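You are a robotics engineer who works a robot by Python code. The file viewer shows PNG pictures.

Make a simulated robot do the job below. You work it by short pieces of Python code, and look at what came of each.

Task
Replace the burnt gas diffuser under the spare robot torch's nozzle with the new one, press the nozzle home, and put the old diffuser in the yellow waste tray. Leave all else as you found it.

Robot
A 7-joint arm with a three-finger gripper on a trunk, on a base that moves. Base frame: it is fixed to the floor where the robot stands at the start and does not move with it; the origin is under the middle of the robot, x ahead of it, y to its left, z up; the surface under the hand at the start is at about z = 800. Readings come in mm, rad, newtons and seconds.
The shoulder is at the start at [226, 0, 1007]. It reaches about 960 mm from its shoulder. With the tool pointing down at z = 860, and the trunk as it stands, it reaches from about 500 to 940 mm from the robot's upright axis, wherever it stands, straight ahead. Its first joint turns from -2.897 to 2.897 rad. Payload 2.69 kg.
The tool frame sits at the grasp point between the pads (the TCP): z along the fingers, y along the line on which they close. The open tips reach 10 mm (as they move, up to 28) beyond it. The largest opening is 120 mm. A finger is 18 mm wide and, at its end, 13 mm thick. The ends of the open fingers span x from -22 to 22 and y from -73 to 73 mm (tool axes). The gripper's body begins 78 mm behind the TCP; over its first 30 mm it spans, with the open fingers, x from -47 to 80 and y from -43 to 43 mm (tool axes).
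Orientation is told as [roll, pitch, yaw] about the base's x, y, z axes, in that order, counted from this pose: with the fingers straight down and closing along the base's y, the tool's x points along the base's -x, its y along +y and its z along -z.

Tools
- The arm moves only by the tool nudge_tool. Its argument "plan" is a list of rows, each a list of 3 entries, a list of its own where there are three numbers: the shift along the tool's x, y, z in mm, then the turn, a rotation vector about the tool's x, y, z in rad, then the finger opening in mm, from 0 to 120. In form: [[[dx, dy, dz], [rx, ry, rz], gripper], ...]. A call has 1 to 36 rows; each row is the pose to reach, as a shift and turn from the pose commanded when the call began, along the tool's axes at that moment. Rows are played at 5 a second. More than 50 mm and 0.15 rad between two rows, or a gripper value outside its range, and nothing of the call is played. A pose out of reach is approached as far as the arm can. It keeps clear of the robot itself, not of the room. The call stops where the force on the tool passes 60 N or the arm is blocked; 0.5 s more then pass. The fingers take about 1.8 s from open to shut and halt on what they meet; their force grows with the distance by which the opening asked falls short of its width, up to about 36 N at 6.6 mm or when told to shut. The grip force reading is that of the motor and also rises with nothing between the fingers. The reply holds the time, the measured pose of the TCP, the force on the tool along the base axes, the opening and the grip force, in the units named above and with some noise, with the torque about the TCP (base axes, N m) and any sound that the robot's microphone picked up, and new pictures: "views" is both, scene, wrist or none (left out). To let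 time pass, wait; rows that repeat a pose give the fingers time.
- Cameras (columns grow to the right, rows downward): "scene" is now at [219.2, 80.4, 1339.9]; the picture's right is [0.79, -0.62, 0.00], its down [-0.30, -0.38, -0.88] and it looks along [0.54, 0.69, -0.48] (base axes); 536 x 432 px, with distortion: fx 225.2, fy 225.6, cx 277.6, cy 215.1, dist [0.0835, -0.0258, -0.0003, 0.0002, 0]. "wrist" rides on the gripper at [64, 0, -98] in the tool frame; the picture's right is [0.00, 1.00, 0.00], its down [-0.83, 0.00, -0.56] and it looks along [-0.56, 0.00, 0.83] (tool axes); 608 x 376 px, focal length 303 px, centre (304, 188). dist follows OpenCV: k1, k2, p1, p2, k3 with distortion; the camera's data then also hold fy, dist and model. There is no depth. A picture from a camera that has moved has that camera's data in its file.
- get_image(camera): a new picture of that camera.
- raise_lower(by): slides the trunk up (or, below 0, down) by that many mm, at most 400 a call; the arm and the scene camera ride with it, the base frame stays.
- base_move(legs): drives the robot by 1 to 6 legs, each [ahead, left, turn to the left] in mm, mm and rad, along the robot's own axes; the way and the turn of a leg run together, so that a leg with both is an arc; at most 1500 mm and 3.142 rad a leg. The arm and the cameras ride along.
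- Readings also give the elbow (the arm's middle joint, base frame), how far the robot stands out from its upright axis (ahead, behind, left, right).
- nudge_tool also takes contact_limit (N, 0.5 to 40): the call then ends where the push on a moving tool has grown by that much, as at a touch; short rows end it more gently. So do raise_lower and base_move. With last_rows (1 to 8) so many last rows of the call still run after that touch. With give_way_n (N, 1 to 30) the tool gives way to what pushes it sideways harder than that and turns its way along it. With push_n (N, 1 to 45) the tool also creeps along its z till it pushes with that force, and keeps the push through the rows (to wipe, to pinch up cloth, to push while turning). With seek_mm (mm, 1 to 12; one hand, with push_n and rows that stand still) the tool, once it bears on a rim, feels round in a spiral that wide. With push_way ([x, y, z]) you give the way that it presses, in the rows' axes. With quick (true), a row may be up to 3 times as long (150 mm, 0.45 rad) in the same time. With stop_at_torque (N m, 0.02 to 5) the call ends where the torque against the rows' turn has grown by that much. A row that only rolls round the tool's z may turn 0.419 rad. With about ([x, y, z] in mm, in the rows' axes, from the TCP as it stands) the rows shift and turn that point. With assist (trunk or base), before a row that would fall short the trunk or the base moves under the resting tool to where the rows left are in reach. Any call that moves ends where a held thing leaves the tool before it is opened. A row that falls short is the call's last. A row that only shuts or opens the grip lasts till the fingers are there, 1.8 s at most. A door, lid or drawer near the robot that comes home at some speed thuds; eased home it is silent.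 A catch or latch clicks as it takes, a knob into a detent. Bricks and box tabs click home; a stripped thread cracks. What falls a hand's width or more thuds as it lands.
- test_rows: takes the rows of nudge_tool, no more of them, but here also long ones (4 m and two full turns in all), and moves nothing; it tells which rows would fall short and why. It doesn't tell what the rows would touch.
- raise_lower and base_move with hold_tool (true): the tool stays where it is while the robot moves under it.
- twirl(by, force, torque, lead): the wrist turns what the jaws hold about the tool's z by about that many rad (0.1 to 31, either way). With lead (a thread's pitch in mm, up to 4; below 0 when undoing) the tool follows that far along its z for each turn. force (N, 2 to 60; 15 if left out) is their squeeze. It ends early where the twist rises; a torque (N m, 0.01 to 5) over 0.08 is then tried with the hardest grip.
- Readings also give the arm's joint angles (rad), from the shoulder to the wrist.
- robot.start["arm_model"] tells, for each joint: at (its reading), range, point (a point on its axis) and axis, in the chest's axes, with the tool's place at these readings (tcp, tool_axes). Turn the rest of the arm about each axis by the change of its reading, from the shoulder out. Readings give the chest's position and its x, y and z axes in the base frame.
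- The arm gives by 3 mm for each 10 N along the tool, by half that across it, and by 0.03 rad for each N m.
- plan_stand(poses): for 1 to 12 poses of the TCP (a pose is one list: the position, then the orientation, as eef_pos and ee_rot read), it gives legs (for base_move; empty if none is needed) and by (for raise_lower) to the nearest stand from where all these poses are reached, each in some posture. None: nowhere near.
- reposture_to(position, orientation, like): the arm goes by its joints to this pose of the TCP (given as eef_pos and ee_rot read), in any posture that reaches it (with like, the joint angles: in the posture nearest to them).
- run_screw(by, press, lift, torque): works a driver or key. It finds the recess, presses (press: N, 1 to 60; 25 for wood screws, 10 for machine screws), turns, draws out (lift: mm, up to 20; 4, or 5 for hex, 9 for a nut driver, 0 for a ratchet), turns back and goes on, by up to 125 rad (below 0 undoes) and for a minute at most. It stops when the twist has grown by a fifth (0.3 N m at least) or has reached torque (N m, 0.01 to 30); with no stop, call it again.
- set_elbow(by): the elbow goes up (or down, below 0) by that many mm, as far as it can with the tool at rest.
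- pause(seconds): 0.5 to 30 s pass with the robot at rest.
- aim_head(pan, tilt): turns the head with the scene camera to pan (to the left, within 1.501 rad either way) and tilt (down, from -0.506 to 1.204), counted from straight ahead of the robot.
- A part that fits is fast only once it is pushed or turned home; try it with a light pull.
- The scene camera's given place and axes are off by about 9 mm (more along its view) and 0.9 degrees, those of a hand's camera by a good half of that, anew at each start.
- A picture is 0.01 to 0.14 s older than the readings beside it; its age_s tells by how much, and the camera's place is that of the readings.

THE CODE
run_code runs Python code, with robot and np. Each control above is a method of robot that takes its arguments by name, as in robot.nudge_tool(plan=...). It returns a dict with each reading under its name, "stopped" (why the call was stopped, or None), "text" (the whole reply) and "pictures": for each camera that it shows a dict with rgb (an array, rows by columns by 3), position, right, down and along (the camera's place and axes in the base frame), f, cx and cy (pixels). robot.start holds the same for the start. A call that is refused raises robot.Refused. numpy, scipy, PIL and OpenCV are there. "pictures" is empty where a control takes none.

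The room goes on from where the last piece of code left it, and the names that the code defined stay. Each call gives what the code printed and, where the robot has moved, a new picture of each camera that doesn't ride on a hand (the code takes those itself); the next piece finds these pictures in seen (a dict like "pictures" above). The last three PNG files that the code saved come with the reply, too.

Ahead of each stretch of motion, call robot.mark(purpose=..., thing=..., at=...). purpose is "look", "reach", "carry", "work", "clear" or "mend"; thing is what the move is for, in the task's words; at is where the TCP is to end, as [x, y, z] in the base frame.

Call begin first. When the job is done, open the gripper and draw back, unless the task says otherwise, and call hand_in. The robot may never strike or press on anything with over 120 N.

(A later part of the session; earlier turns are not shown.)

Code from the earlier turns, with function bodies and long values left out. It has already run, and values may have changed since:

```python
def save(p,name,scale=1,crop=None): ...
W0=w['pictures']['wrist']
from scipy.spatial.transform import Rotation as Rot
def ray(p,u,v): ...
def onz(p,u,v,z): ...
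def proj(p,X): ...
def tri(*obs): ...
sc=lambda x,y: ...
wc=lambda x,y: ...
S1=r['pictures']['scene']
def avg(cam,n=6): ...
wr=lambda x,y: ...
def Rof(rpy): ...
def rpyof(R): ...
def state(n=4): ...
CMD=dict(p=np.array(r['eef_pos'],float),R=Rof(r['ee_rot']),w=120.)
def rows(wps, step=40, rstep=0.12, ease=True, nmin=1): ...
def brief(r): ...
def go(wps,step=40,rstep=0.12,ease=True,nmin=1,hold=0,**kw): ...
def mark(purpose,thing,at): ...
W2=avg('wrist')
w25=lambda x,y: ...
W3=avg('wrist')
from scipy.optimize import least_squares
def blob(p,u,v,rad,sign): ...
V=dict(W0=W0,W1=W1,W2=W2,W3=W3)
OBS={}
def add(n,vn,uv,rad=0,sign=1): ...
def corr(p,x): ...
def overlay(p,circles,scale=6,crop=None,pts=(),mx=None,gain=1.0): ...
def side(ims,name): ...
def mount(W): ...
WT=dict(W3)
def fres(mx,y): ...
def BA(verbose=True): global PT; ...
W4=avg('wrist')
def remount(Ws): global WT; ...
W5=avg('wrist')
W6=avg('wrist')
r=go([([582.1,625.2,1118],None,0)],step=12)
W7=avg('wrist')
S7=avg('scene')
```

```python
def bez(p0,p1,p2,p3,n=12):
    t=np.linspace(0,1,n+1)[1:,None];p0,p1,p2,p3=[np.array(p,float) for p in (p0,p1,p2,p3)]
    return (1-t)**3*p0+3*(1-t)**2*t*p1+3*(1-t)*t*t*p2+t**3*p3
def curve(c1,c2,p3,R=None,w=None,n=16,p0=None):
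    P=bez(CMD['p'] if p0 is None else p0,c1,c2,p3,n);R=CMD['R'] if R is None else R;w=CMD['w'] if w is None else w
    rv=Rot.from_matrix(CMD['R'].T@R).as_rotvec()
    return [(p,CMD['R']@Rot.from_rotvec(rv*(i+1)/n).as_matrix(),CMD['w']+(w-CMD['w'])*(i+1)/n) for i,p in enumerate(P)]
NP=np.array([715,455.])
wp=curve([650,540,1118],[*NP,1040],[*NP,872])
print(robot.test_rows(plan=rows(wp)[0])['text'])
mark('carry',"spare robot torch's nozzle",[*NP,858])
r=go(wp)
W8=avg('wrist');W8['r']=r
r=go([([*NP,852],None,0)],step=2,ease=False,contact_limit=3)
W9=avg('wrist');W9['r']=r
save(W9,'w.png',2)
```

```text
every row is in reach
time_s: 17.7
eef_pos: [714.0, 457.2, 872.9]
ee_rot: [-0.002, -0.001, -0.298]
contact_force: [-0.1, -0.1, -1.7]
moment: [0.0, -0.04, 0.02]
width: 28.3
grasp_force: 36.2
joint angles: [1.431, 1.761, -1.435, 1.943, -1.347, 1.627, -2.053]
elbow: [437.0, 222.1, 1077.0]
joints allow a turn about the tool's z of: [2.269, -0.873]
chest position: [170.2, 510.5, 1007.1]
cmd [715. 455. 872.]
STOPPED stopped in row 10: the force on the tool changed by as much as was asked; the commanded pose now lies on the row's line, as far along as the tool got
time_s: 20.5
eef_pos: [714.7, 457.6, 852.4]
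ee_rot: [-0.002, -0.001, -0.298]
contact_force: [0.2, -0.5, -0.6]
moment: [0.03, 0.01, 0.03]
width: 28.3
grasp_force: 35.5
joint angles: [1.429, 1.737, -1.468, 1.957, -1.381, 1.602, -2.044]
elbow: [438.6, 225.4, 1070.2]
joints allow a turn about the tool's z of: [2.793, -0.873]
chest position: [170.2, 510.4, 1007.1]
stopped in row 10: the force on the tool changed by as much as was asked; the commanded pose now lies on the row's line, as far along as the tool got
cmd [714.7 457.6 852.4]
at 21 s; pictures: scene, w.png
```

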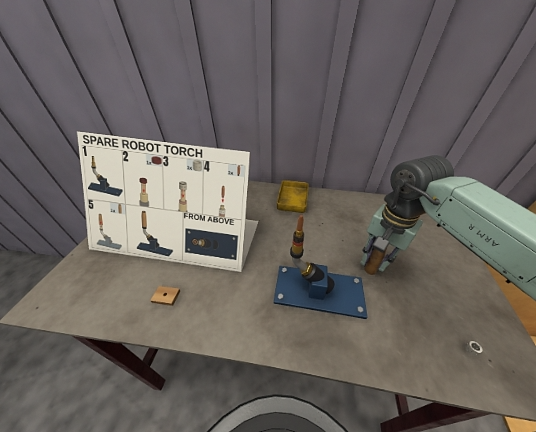

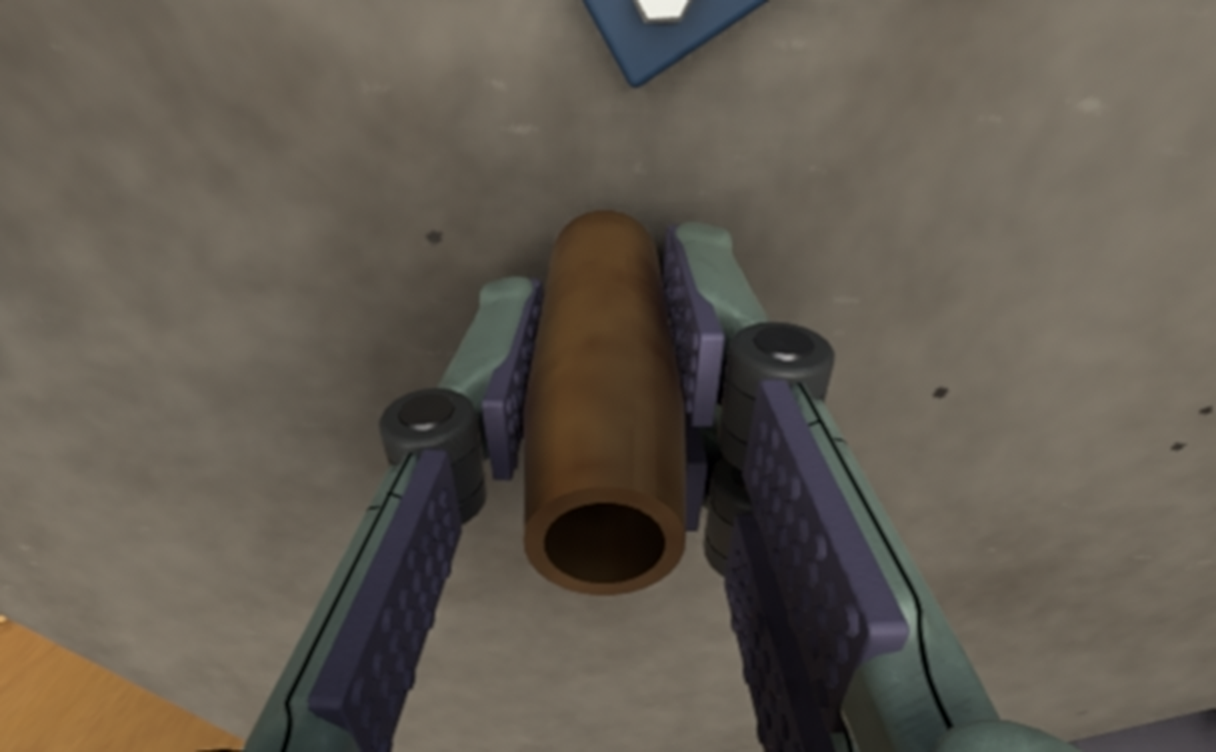

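```python
CMD.update(p=np.array([714.2,457.3,852.6]),R=Rof([-0.002,-0.001,-0.297]))
V.update(W7=W7,W9=W9,W5=W5)
add('b1','W7',w25(766,17),7.5);add('b2','W7',w25(476,226),7);add('b3','W7',w25(841,158),7);add('b4','W7',w25(565,333),6);add('d','W7',w25(169,365))
add('b4','W0',wc(858,306),6);add('b4','W5',w25(510,439),8);add('b1','W5',w25(768,36),11);add('b2','W5',w25(386,310),9);add('b3','W5',w25(870,224),9);add('nt','W5',w25(743.5,669.5))
add('s5','W5',w25(427,519),3,-1);add('s5','W7',w25(495,406),3,-1);add('s5','W0',wc(760,338),3,-1);add('s5','W9',wc(434,236),7,-1)
add('s1','W9',wc(940,392),6,-1);add('s2','W9',wc(1205,410),4,-1);add('s3','W9',wc(1178,446),5,-1)
remount((W0,W2,W3,W4,W5,W6,W7,W8,W9));MX=BA()
side([overlay(dict(WT,rgb=W9['rgb']),[(0,0,-42,11),(0,0,z,14)],6,gain=1.5) for z in (52,55,58)],'o.png')
```

```text
mount [ 2.6992 -1.1592 -0.8805 -0.0014 -0.0056 -0.0051] [0.1635 1.8131 2.5655 0.0015 0.0012 0.0013] cost 20.446661720722606 fing [  8.4   8.2  12.5  22.9 -22.5  58.8  61.3]
b1 [538.3 641.7 813.5]
b2 [586.  468.1 814.2]
b3 [607.9 660.9 812.8]
s1 [783.  544.5 798.1]
s2 [813.6 623.9 797.8]
s3 [827.1 618.4 798.1]
s4 [496.8 336.6 798.8]
d [607.3 254.1 814.4]
c [1121.   260.2  797.2]
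nt [ 580.5  627.5 1042.5]
pc [561.3 762.3 802. ]
b4 [655.4 487.1 813.5]
s5 [693.4 417.3 798.8]
[ 0.1  0.1  0.2 -0.1 -0.  -1.   0.2  0.2  0.3  0.1  0.2 -0.4 -0.6  0.3  0.5 -0.   0.4 -0.3  0.4  0.3 -0.1  0.3 -0.6  0.5 -1.5 -1.1 -1.3  2.2]
at 21 s; pictures: o.png
```

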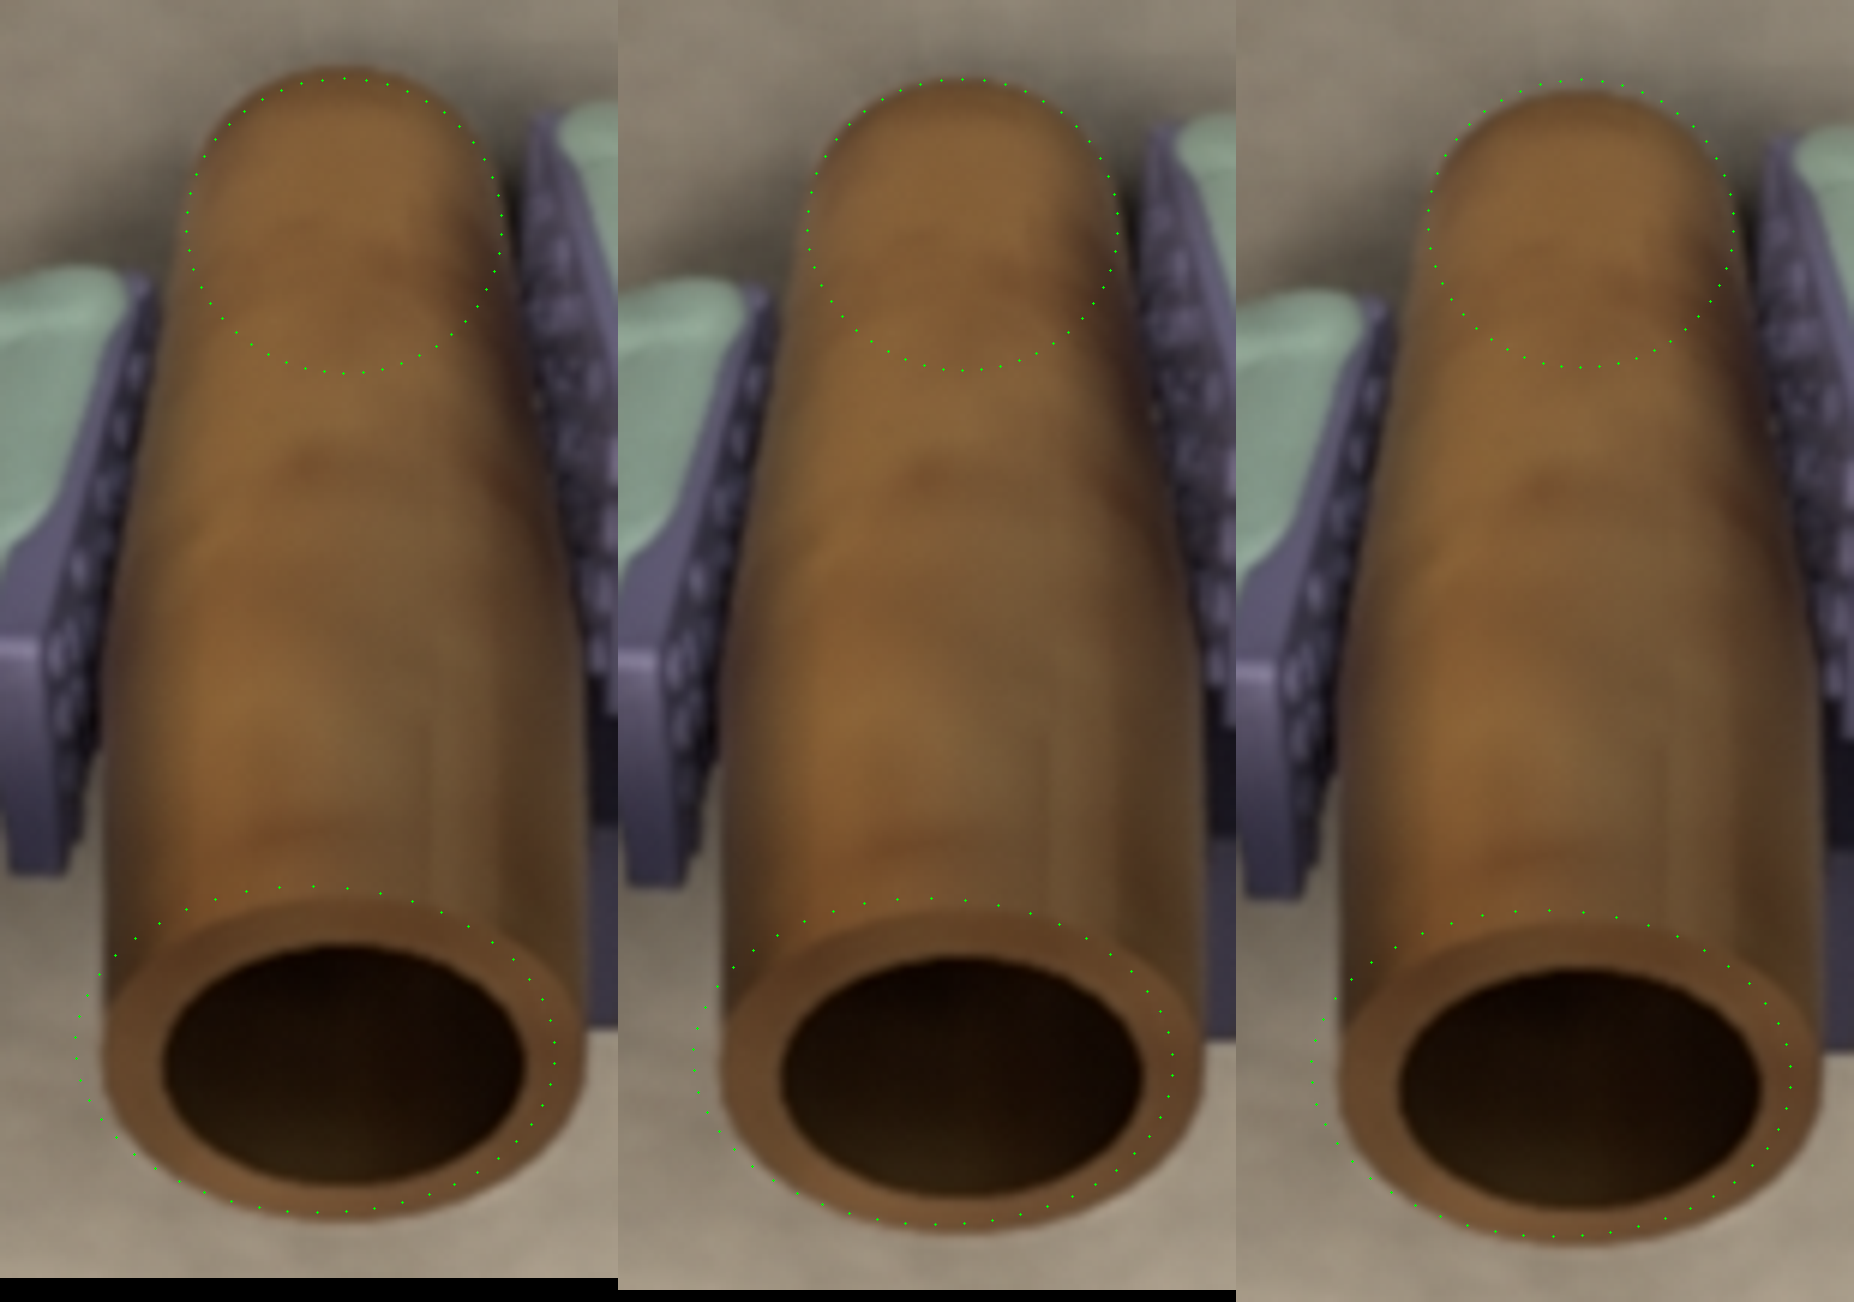

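```python
NP=CMD['p'][:2].copy();AX=np.array([580.5,627.5])
mark('clear',"spare robot torch's nozzle",[*NP,940])
r=go([(CMD['p'],None,48)])
W10=avg('wrist');W10['r']=r
mark('reach',"burnt gas diffuser",[*AX,1008])
RT=Rof([0,0,-0.297])
wp=[([*NP,925],None,None)]+curve([*NP,1060],[620,580,1100],[*AX,1084],RT,44,p0=[*NP,925])
r=go(wp,step=36)
W11=avg('wrist');W11['r']=r
save(W10,'w0.png',1.5);save(W11,'w.png',2.5)
cs=[(*AX,1042.5,2.5),(*AX,1005,6),(*AX,997,10),(*AX,980,10),(*AX,974,10),(*AX,946,14)]
side([overlay(W11,cs,10,gain=1.5,crop=(270,55,340,160)),overlay(W11,[],10,gain=1.5,crop=(270,55,340,160))],'o.png')
```

```text
time_s: 21.3
eef_pos: [714.7, 457.6, 852.3]
ee_rot: [-0.002, -0.001, -0.298]
contact_force: [0.5, 0.3, -0.8]
mean force: [0.11, 0.21, 0.21]
moment: [0.0, -0.02, -0.01]
width: 48.3
grasp_force: 0.0
joint angles: [1.429, 1.737, -1.468, 1.957, -1.381, 1.602, -2.044]
elbow: [438.6, 225.4, 1070.2]
joints allow a turn about the tool's z of: [2.793, -0.873]
chest position: [170.2, 510.4, 1007.1]
cmd [714.2 457.3 852.6]
time_s: 24.3
eef_pos: [580.1, 628.3, 1084.8]
ee_rot: [0.0, -0.005, -0.295]
contact_force: [-0.1, -0.3, -0.8]
moment: [0.0, -0.02, -0.03]
width: 45.1
grasp_force: 0.1
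joint angles: [1.204, 2.07, -0.944, 1.991, -0.838, 1.848, -1.524]
elbow: [469.2, 303.9, 1200.1]
joints allow a turn about the tool's z of: [0.0, -1.571]
chest position: [170.2, 510.4, 1007.4]
cmd [ 580.5  627.5 1084. ]
at 24 s; pictures: scene, w0.png, w.png, o.png
```

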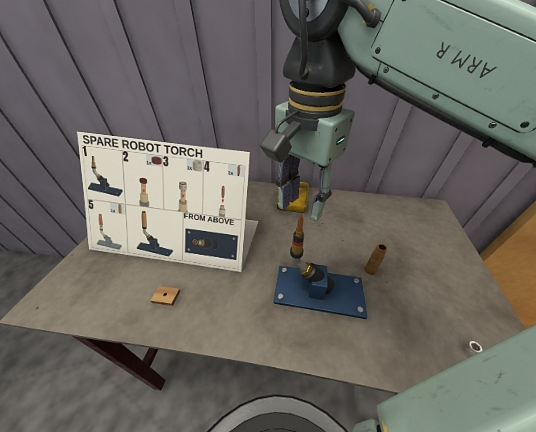

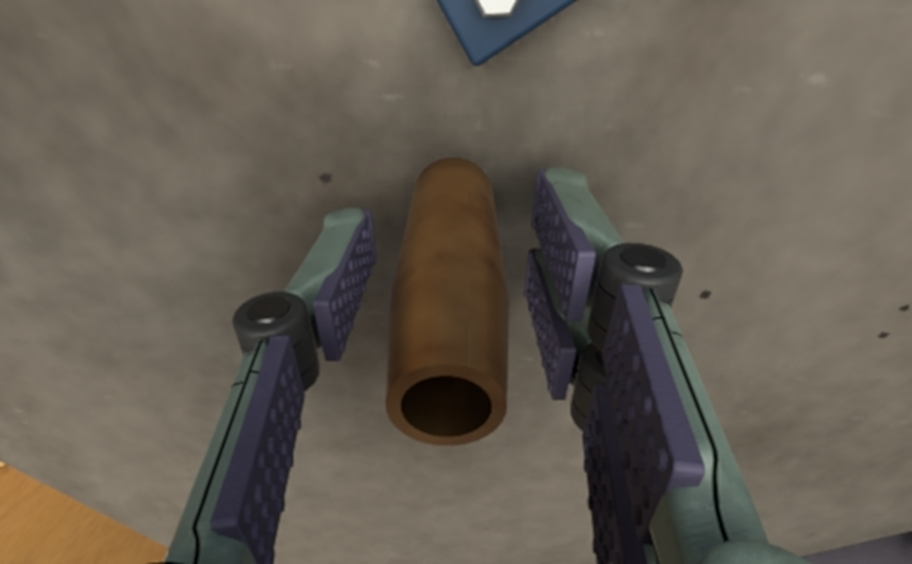

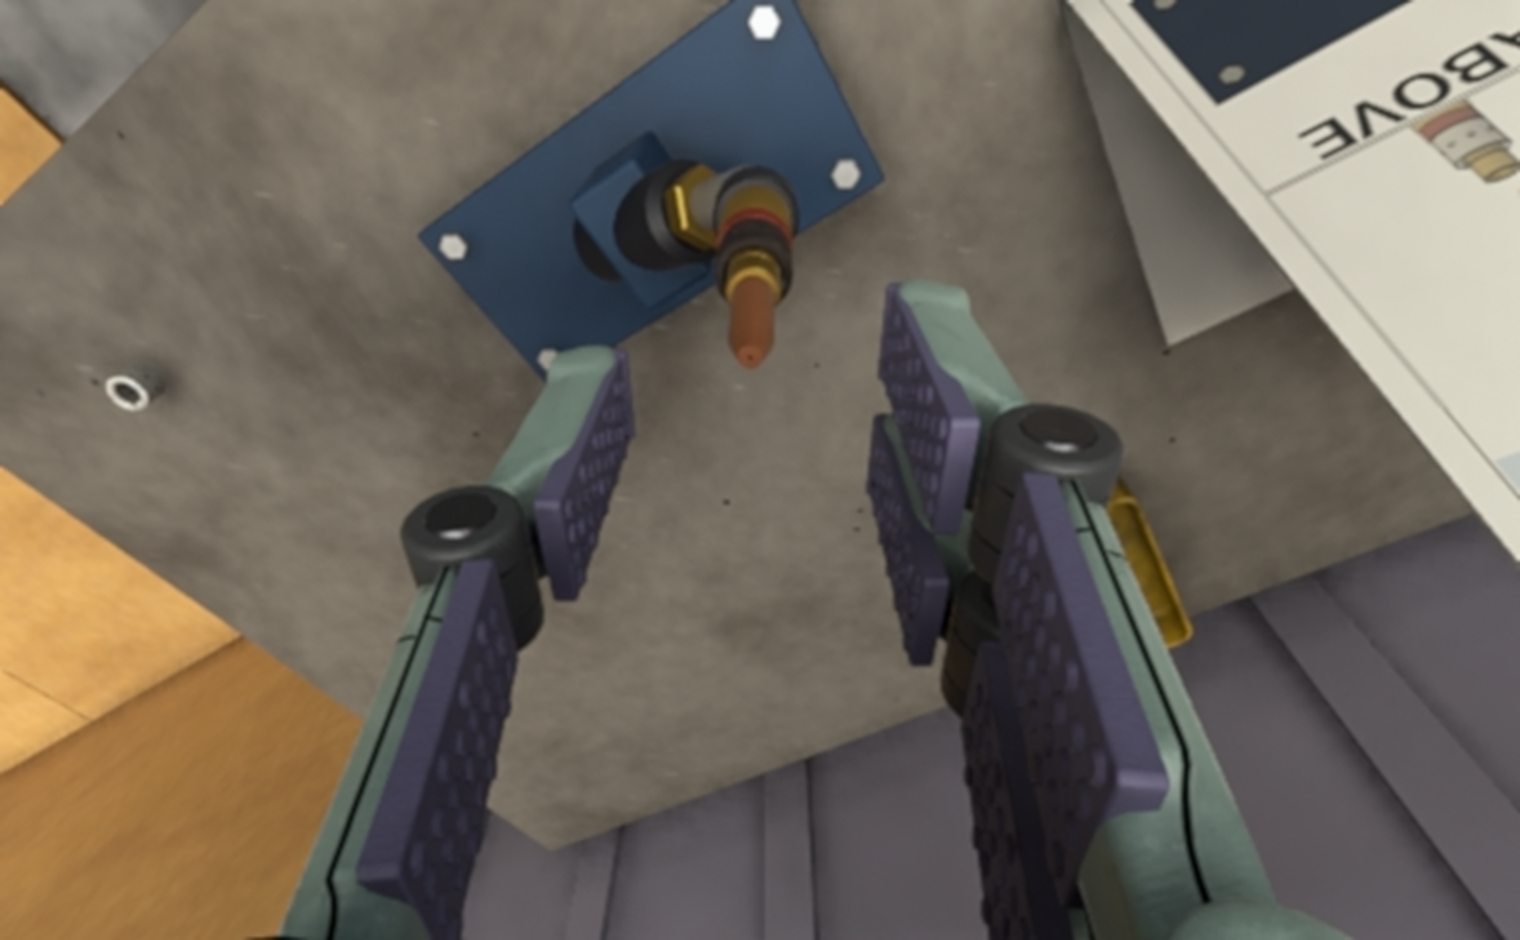

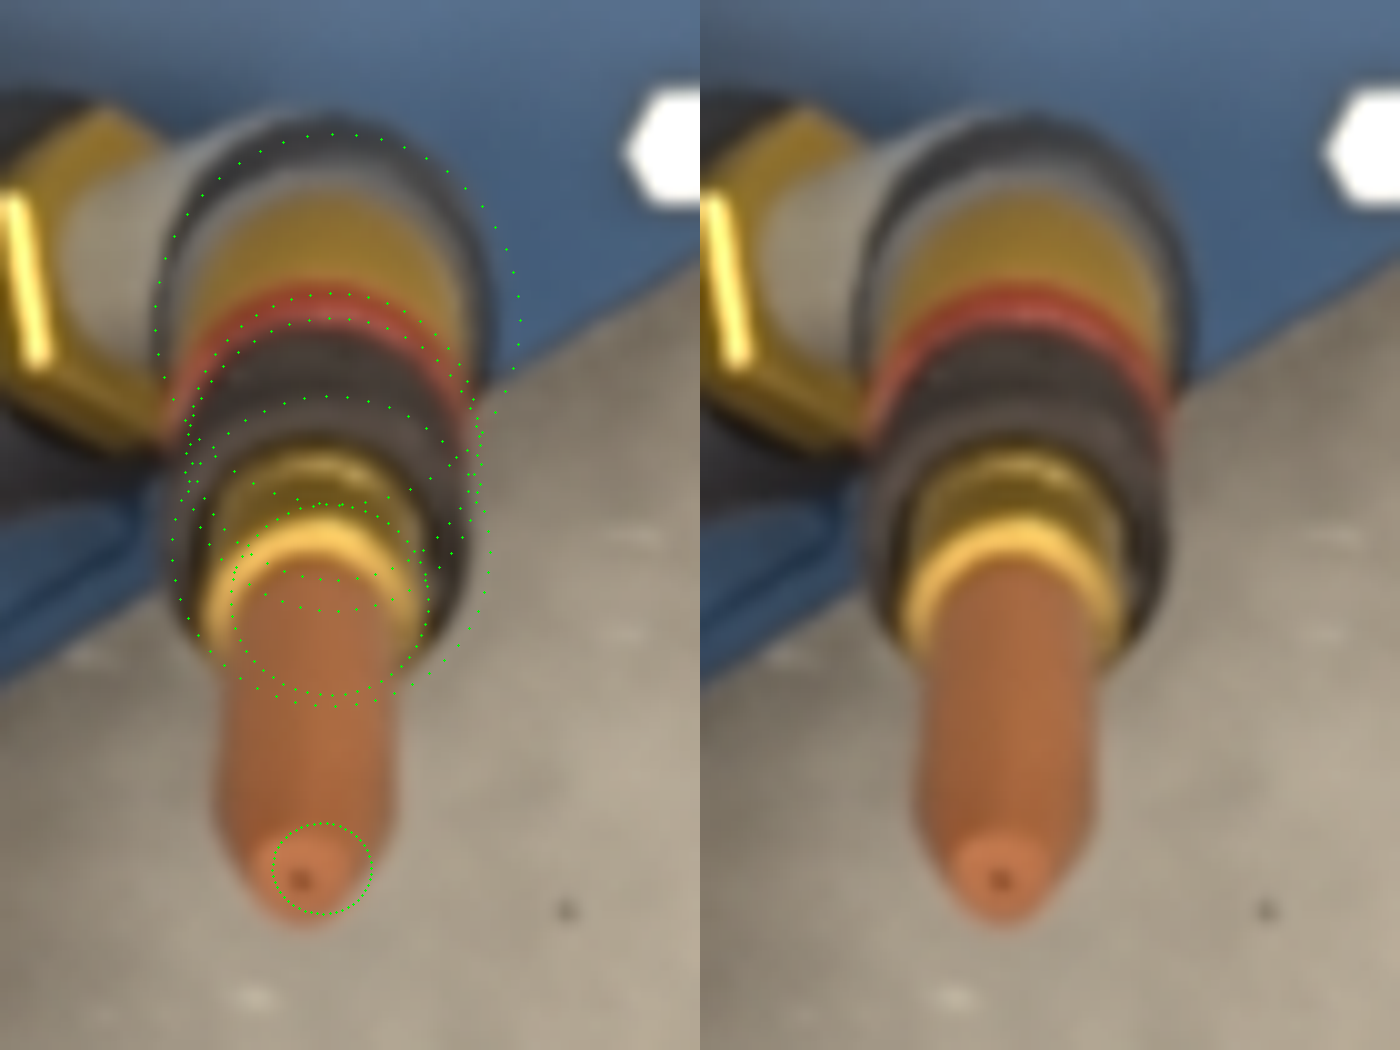

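```python
V['W11']=W11
add('b1','W11',w25(764,22),8);add('b2','W11',w25(453,246),7);add('b3','W11',w25(846,174),8);add('d','W11',w25(127,392));add('nt','W11',(270+30.2-.5,55+88.0-.5))
add('s1','W11',w25(726,502),3,-1);add('s2','W11',w25(860,511),2.5,-1);add('s3','W11',w25(856,529),3,-1);add('s4','W11',w25(121,135),3,-1);add('s5','W11',w25(476,434),3,-1);add('c','W11',w25(549,851))
add('s6','W11',w25(1172,439),3,-1);add('s6','W7',w25(1150,411),3,-1);add('s6','W4',w25(1251,529),3,-1);add('s6','W5',w25(1253,526),3,-1)
def loc(vn):
    ns=[n for n in OBS if vn in OBS[n] and n in PT]
    f=lambda x:np.r_[((proj(corr(V[vn],MX+x),[PT[n] for n in ns])-[OBS[n][vn] for n in ns])/0.25).ravel(),x[:3]/1.0,x[3:]/0.004]
    s=least_squares(f,np.zeros(6),x_scale='jac');C=corr(V[vn],MX+s.x);Tm=corr(WT,MX)
    R=np.stack([C['right'],C['down'],C['along']],1)@np.stack([Tm['right'],Tm['down'],Tm['along']],1).T
    p=C['position']-R@Tm['position']
    print(vn,'tcp',p.round(1),rpyof(R).round(4),'read',V[vn]['r']['eef_pos'],V[vn]['r']['ee_rot'],'d',s.x.round(4),'cost',round(s.cost,1))
    return MX+s.x
MX=BA()
for v in ('W3','W4','W5','W7','W11'): m=loc(v)
AX=PT['nt'][:2]
cs=[(*AX,PT['nt'][2],2.5),(*AX,1008,6.5),(*AX,996,10),(*AX,980,10),(*AX,972,10.3),(*AX,946,13)]
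overlay(W11,cs,10,gain=1.5,crop=(270,55,340,160),mx=m).save('o.png')
S11=avg('scene',10)
sb=[blob(S11,255+x/8-.5,170+y/8-.5,4,1) for x,y in [(203,1010),(843,1113),(233,797),(810,885)]]
sp=[PT[n] for n in ('b1','b2','b3','b4','nt','d','s1','s2')];su=sb+[(255+369/8-.5,140+606/8-.5),(475.5,346.5),(255+702/8-.5,170+564/8-.5),(255+540/8-.5,170+428/8-.5)]
s=least_squares(lambda x:np.r_[((proj(corr(S11,x),sp)-su)/0.3).ravel(),x[:3]/6,x[3:]/0.01],np.zeros(6),x_scale='jac',loss='soft_l1');SX=s.x;print(SX,s.fun.round(1))
side([overlay(corr(S11,SX),cs,18,gain=1.5,crop=(282,208,316,266)),overlay(corr(S11,SX),[],18,gain=1.5,crop=(282,208,316,266))],'s.png')
```

```text
mount [ 2.6663 -1.2622 -0.9308 -0.0016 -0.0053 -0.005 ] [0.1601 1.8137 2.5701 0.0015 0.0012 0.0013] cost 25.895030019923098 fing [  8.4   8.3  12.5  23.  -22.3  58.9  61.3]
b1 [538.3 641.7 813.5]
b2 [586.  468.1 814.1]
b3 [607.9 660.9 812.6]
s1 [782.9 544.6 798.1]
s2 [813.5 624.  797.8]
s3 [827.1 618.5 798.1]
s4 [496.8 336.7 798.7]
d [607.2 254.2 814.1]
c [1121.   260.3  797.2]
nt [ 580.8  627.2 1042.1]
pc [561.2 762.4 802. ]
b4 [655.4 487.1 813.5]
s5 [693.3 417.3 798.7]
s6 [810.7 811.6 801.4]
[ 0.1  0.1  0.2 -0.1  0.  -1.   0.2  0.3  0.3  0.1  0.1 -0.4 -0.6  0.3  0.5 -0.   0.4 -0.3  0.4  0.3 -0.1  0.3 -0.6  0.4 -1.5 -1.1 -1.2  2.4]
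W3 tcp [ 579.4  627.8 1088.4] [ 0.004   0.0065 -0.2959] read [579.4, 627.9, 1088.1] [0.006, 0.005, -0.295] d [-0.6005  0.0182 -0.267   0.0006  0.0001  0.0005] cost 2.0
W4 tcp [ 581.3  627.8 1001.3] [-0.0047  0.0032 -0.296 ] read [581.7, 628.0, 1001.7] [-0.005, 0.001, -0.296] d [-0.1256  0.2458  0.3938  0.      0.0005 -0.0007] cost 0.9
W5 tcp [ 581.1  627.  1001.1] [-0.0033 -0.0016 -0.2968] read [580.3, 627.3, 1001.1] [-0.002, -0.003, -0.297] d [-0.097  -0.4017  0.3688  0.0009  0.0004  0.0002] cost 0.8
W7 tcp [ 580.8  627.6 1118.2] [-0.0003 -0.001  -0.2951] read [580.7, 627.2, 1118.6] [-0.002, -0.001, -0.293] d [-0.3188 -0.      0.0274  0.0007  0.0011  0.0004] cost 0.7
W11 tcp [ 580.   628.3 1083.8] [ 0.0008 -0.0041 -0.2948] read [580.1, 628.3, 1084.8] [0.0, -0.005, -0.295] d [ 0.9475 -0.2964 -0.1379 -0.0005 -0.0009 -0.0012] cost 3.3
[ 8.39353205 -9.56805219 10.83812812 -0.01295434  0.01121361 -0.01590446] [ 0.1 -0.   0.2 -0.5  0.3 -0.1  0.7 -1.5 -0.2 -0.  -0.2  0.5  0.3  0.1 -9.1  7.3  1.4 -1.6  1.8 -1.3  1.1 -1.6]
at 24 s; pictures: o.png, s.png
```

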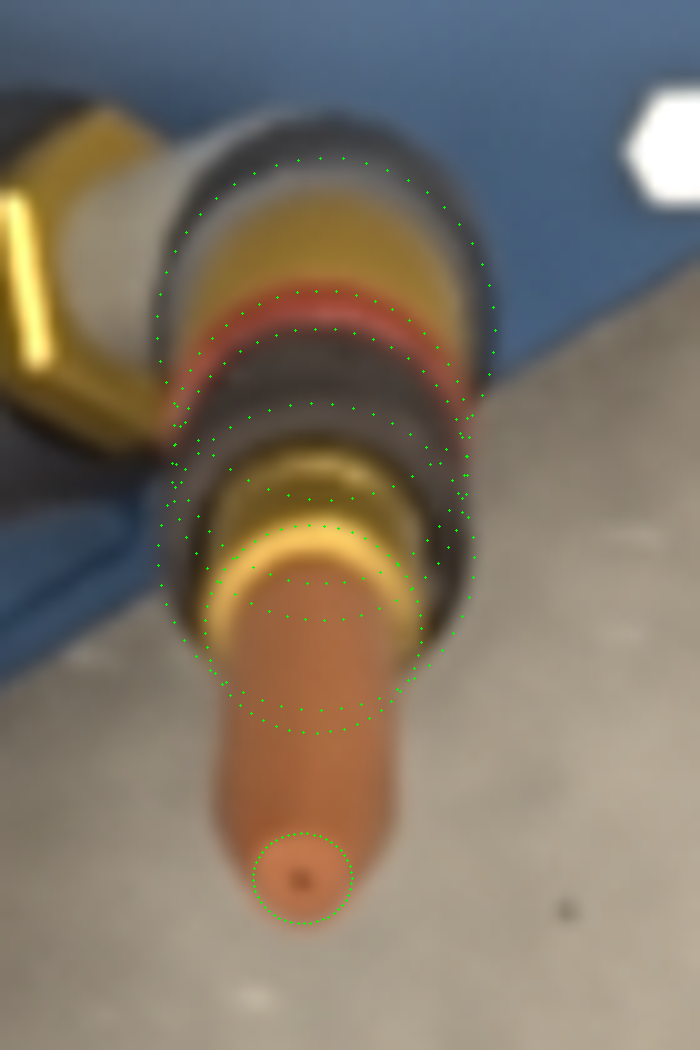

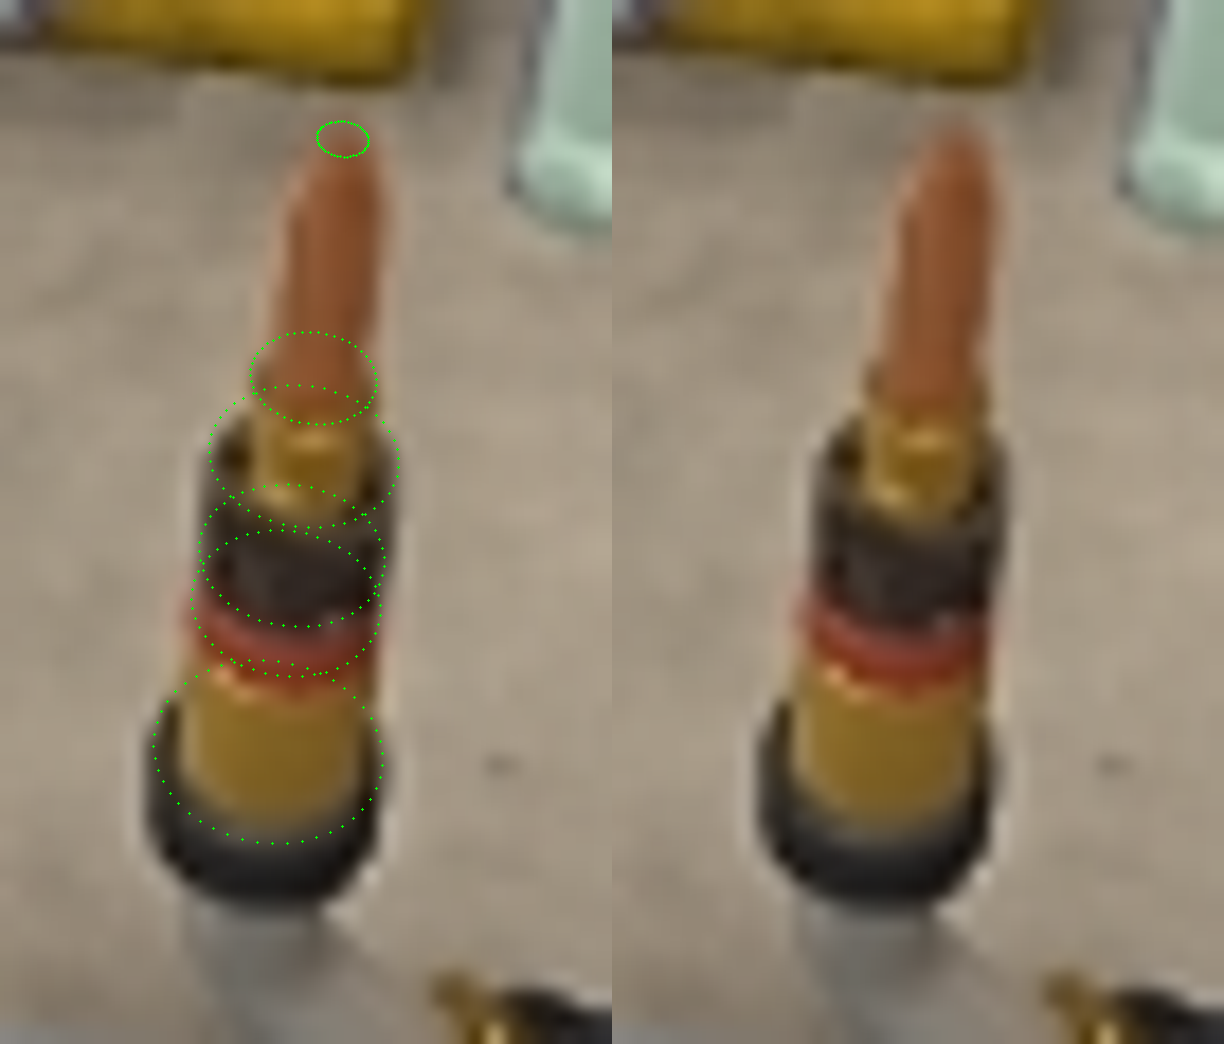

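```python
mark('reach',"burnt gas diffuser",[*AX,1008])
r=go([([580.9,626.6,1007.5],Rof([0,0.002,-0.297]),34)],step=28)
W12=avg('wrist');W12['r']=r;S12=avg('scene')
save(W12,'w.png',6,(210,70,400,270));side([overlay(corr(S12,SX),cs,14,gain=1.5,crop=(272,198,326,266))],'s.png')
```

```text
time_s: 25.4
eef_pos: [581.2, 626.4, 1006.8]
ee_rot: [-0.007, 0.001, -0.296]
contact_force: [-0.3, -1.4, -1.2]
moment: [-0.02, -0.06, 0.01]
width: 35.7
grasp_force: 0.0
joint angles: [1.222, 1.984, -1.061, 2.154, -0.941, 1.73, -1.492]
elbow: [476.4, 290.5, 1165.0]
joints allow a turn about the tool's z of: [0.349, -1.571]
chest position: [170.3, 510.4, 1007.0]
cmd [ 580.9  626.6 1007.5]
at 25 s; pictures: scene, w.png, s.png
```

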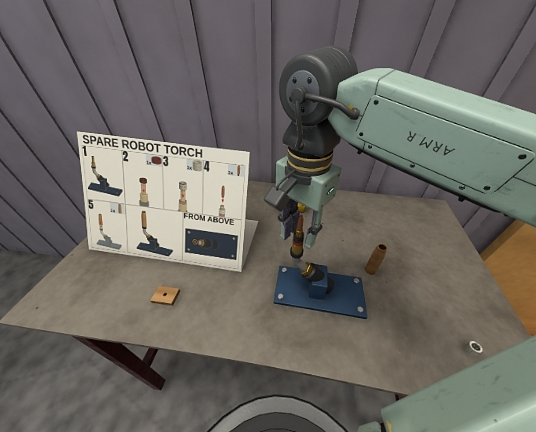

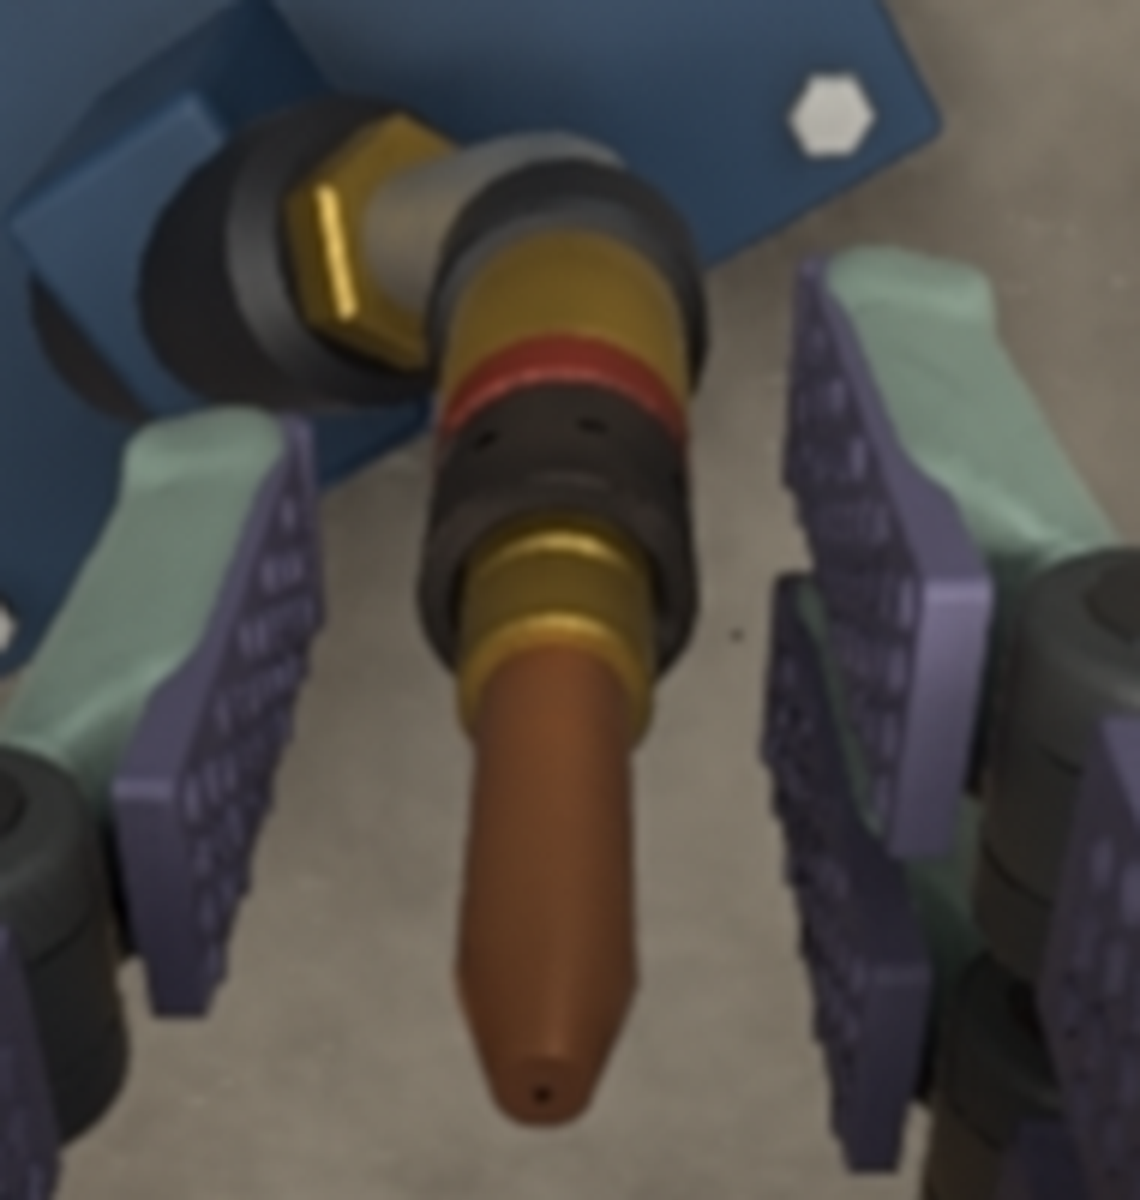

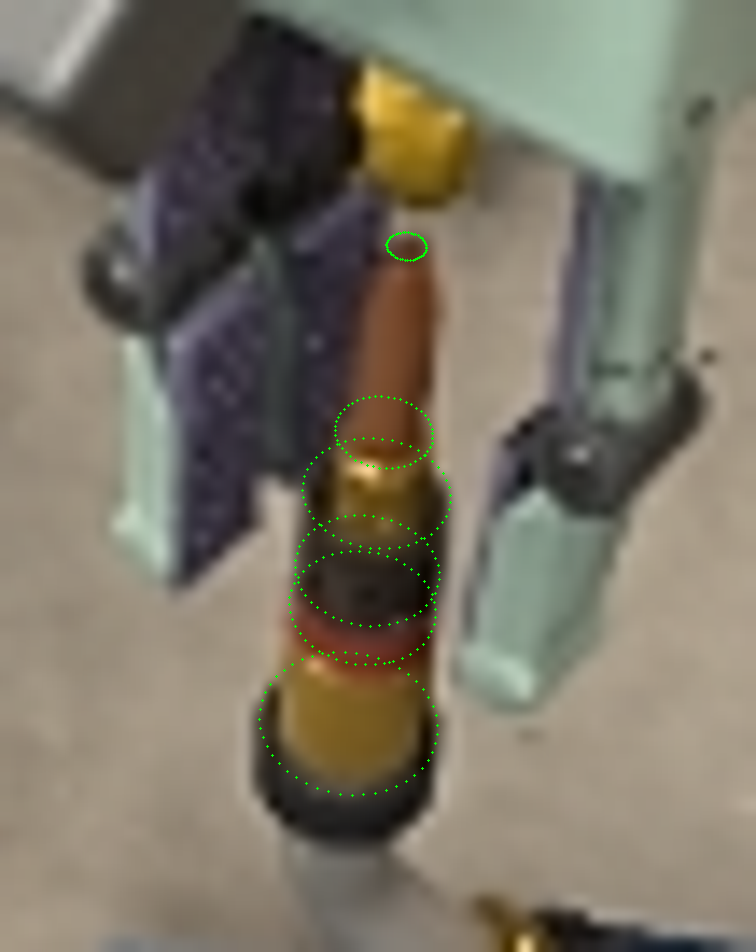

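```python
def auto(vn,W,names,extra={}):
    V[vn]=W;C=corr(W,MX)
    for n in names:
        uv=proj(C,PT[n])[0];dep=(PT[n]-C['position'])@C['along']
        add(n,vn,uv,(9.5*303/dep if n[0]=='b' else 3.5),1 if n[0]=='b' else -1)
    for n,uv in extra.items(): add(n,vn,uv)
    return loc(vn)
m12=auto('W12',W12,['b1','b2','b3','s6'],{'nt':(210+542/6-.5,70+1094/6-.5)})
cs2=[(*AX,PT['nt'][2],2.5),(*AX,1006,6.3),(*AX,995,9.8),(*AX,995,7),(*AX,979,9.8),(*AX,971,10.3),(*AX,946,13.5)]
overlay(W12,cs2,7,gain=1.8,mx=m12).save('o.png')
r=go([(CMD['p']+[0,0.3,0],None,15.5)])
W13=avg('wrist');W13['r']=r
save(W13,'w.png',6,(210,70,400,270))
```

```text
W12 tcp [ 580.4  626.4 1007.3] [-0.0065  0.0024 -0.2951] read [581.2, 626.4, 1006.8] [-0.007, 0.001, -0.296] d [ 0.9548  0.3735 -1.1805  0.0012  0.      0.0013] cost 1.5
time_s: 26.5
eef_pos: [580.5, 626.9, 1008.0]
ee_rot: [-0.007, 0.0, -0.296]
contact_force: [-0.7, -0.7, -0.1]
moment: [0.01, 0.01, -0.01]
width: 19.5
grasp_force: 17.3
joint angles: [1.22, 1.984, -1.061, 2.154, -0.941, 1.73, -1.491]
elbow: [478.7, 290.6, 1165.4]
joints allow a turn about the tool's z of: [0.349, -1.571]
chest position: [170.1, 510.5, 1007.1]
cmd [ 580.9  626.9 1007.5]
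at 27 s; pictures: scene, o.png, w.png
```

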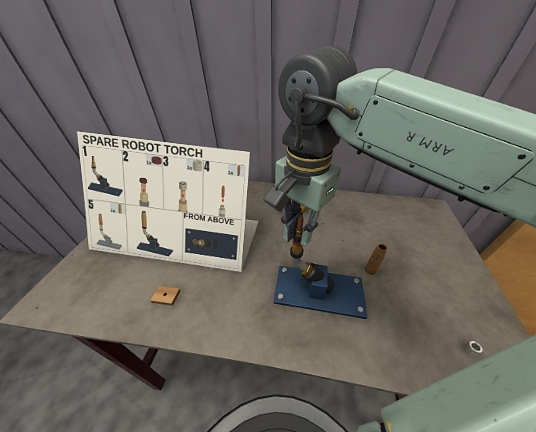

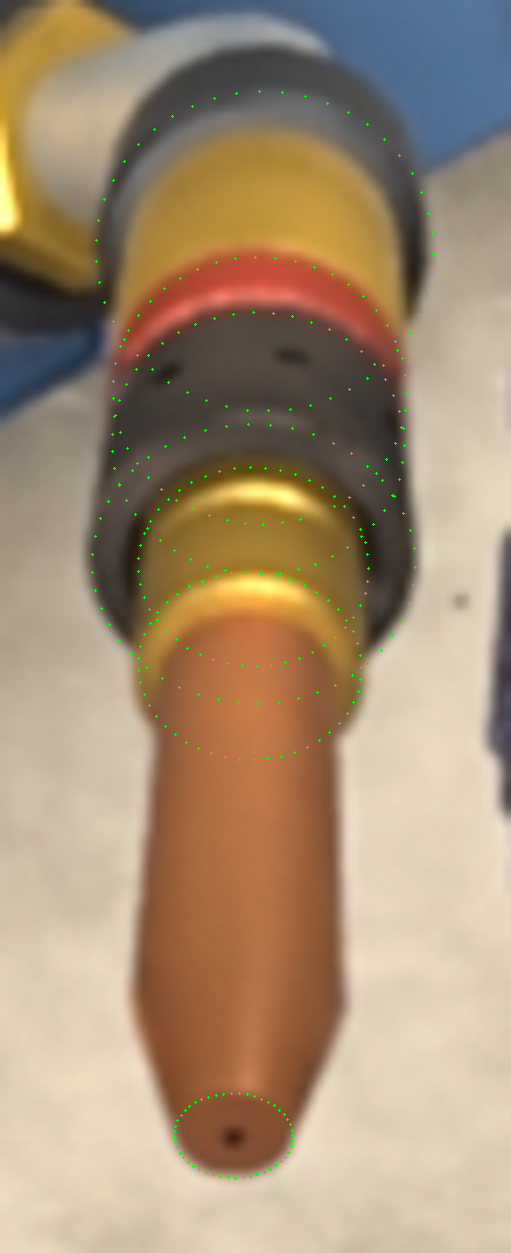

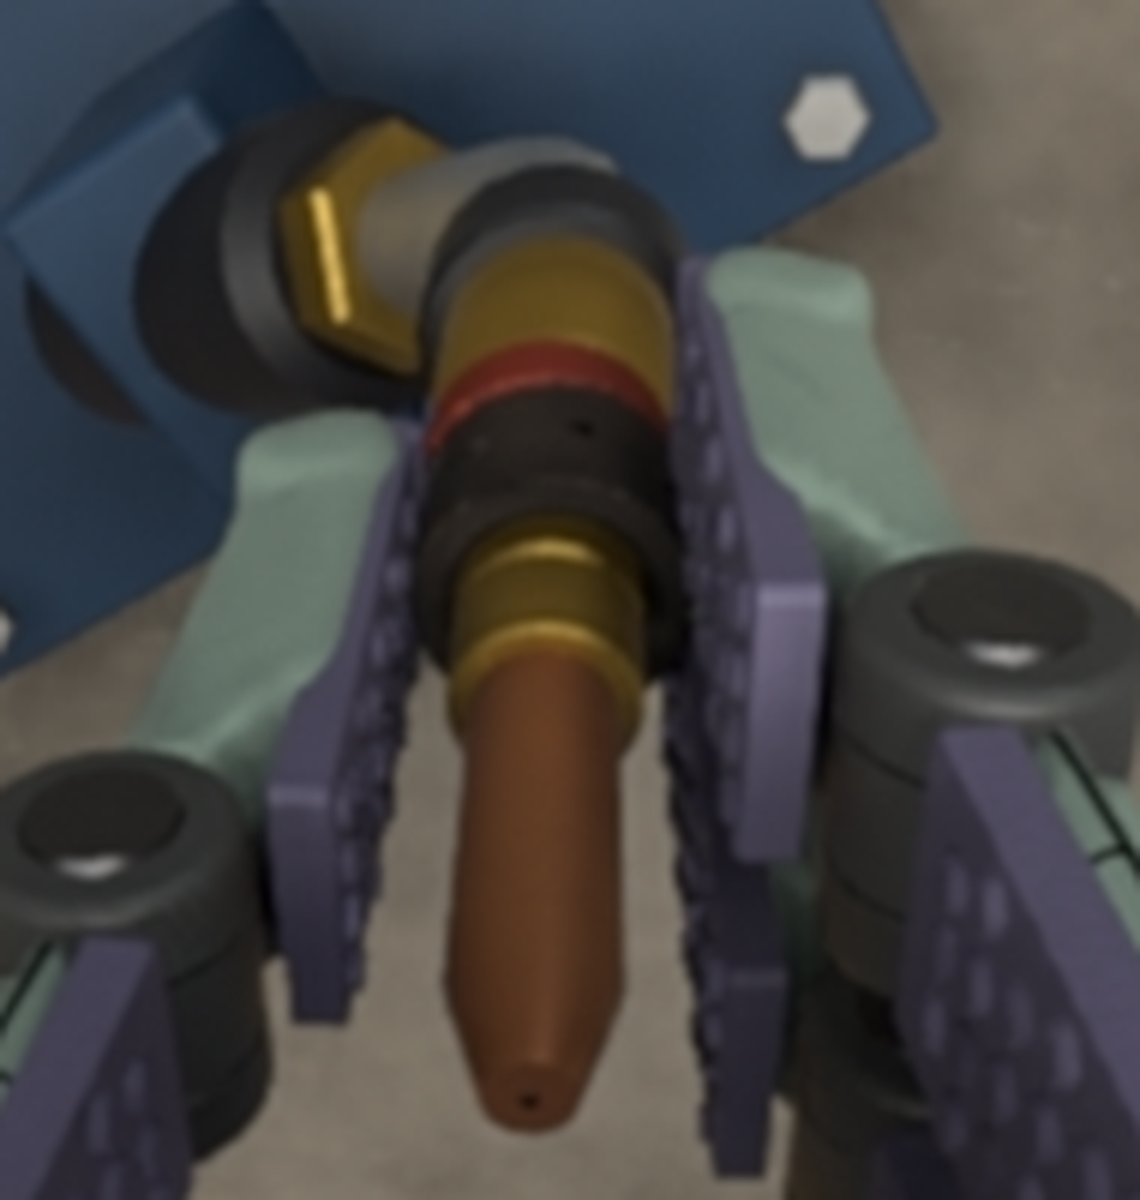

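```python
mark('work',"burnt gas diffuser",[*AX,1086])
r=go([([580.9,626.7,1086],None,None)],step=8,contact_limit=15)
W14=avg('wrist');W14['r']=r;S14=avg('scene')
save(W14,'w.png',6,(210,50,400,220));save(S14,'s.png',10,(262,165,336,266))
C=corr(W2,MX)
for q in [(808,588),(937,555),(985,680),(868,710)]: print(onz(C,*w25(*q),823))
C=corr(S1,SX)
for q in [(1150,830),(1200,757),(1325,822),(1288,905)]: print(onz(C,*w25(*q),823))
for a,b in zip([(808,588),(937,555),(985,680),(868,710)],[(1288,905),(1150,830),(1200,757),(1325,822)]): print(tri((corr(W2,MX),*w25(*a)),(C,*w25(*b))))
```

```text
time_s: 30.1
eef_pos: [580.5, 626.4, 1086.9]
ee_rot: [-0.007, 0.001, -0.296]
contact_force: [0.2, -0.2, -0.5]
moment: [0.01, -0.02, 0.02]
width: 19.5
grasp_force: 17.3
joint angles: [1.199, 2.072, -0.944, 1.979, -0.833, 1.862, -1.527]
elbow: [472.3, 308.1, 1198.4]
joints allow a turn about the tool's z of: [0.0, -1.571]
chest position: [170.1, 510.4, 1007.2]
cmd [ 580.9  626.7 1086. ]
[847.36948364 688.2728301  823.        ]
[829.54020094 778.27856449 823.        ]
[960.88129568 813.07952192 823.        ]
[983.88356237 721.53428614 823.        ]
[812.31749237 777.85721543 823.        ]
[954.09196103 814.80001493 823.        ]
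[981.67353044 721.53054552 823.        ]
[850.95595906 689.36512752 823.        ]
(array([838.7, 688.4, 833.1]), [0.6, 0.6])
(array([872.1, 790.6, 770.7]), [4.2, 4.2])
(array([968.9, 816.8, 814.1]), [2.4, 2.4])
(array([986.8, 721.9, 820. ]), [0.6, 0.6])
at 30 s; pictures: scene, w.png, s.png
```

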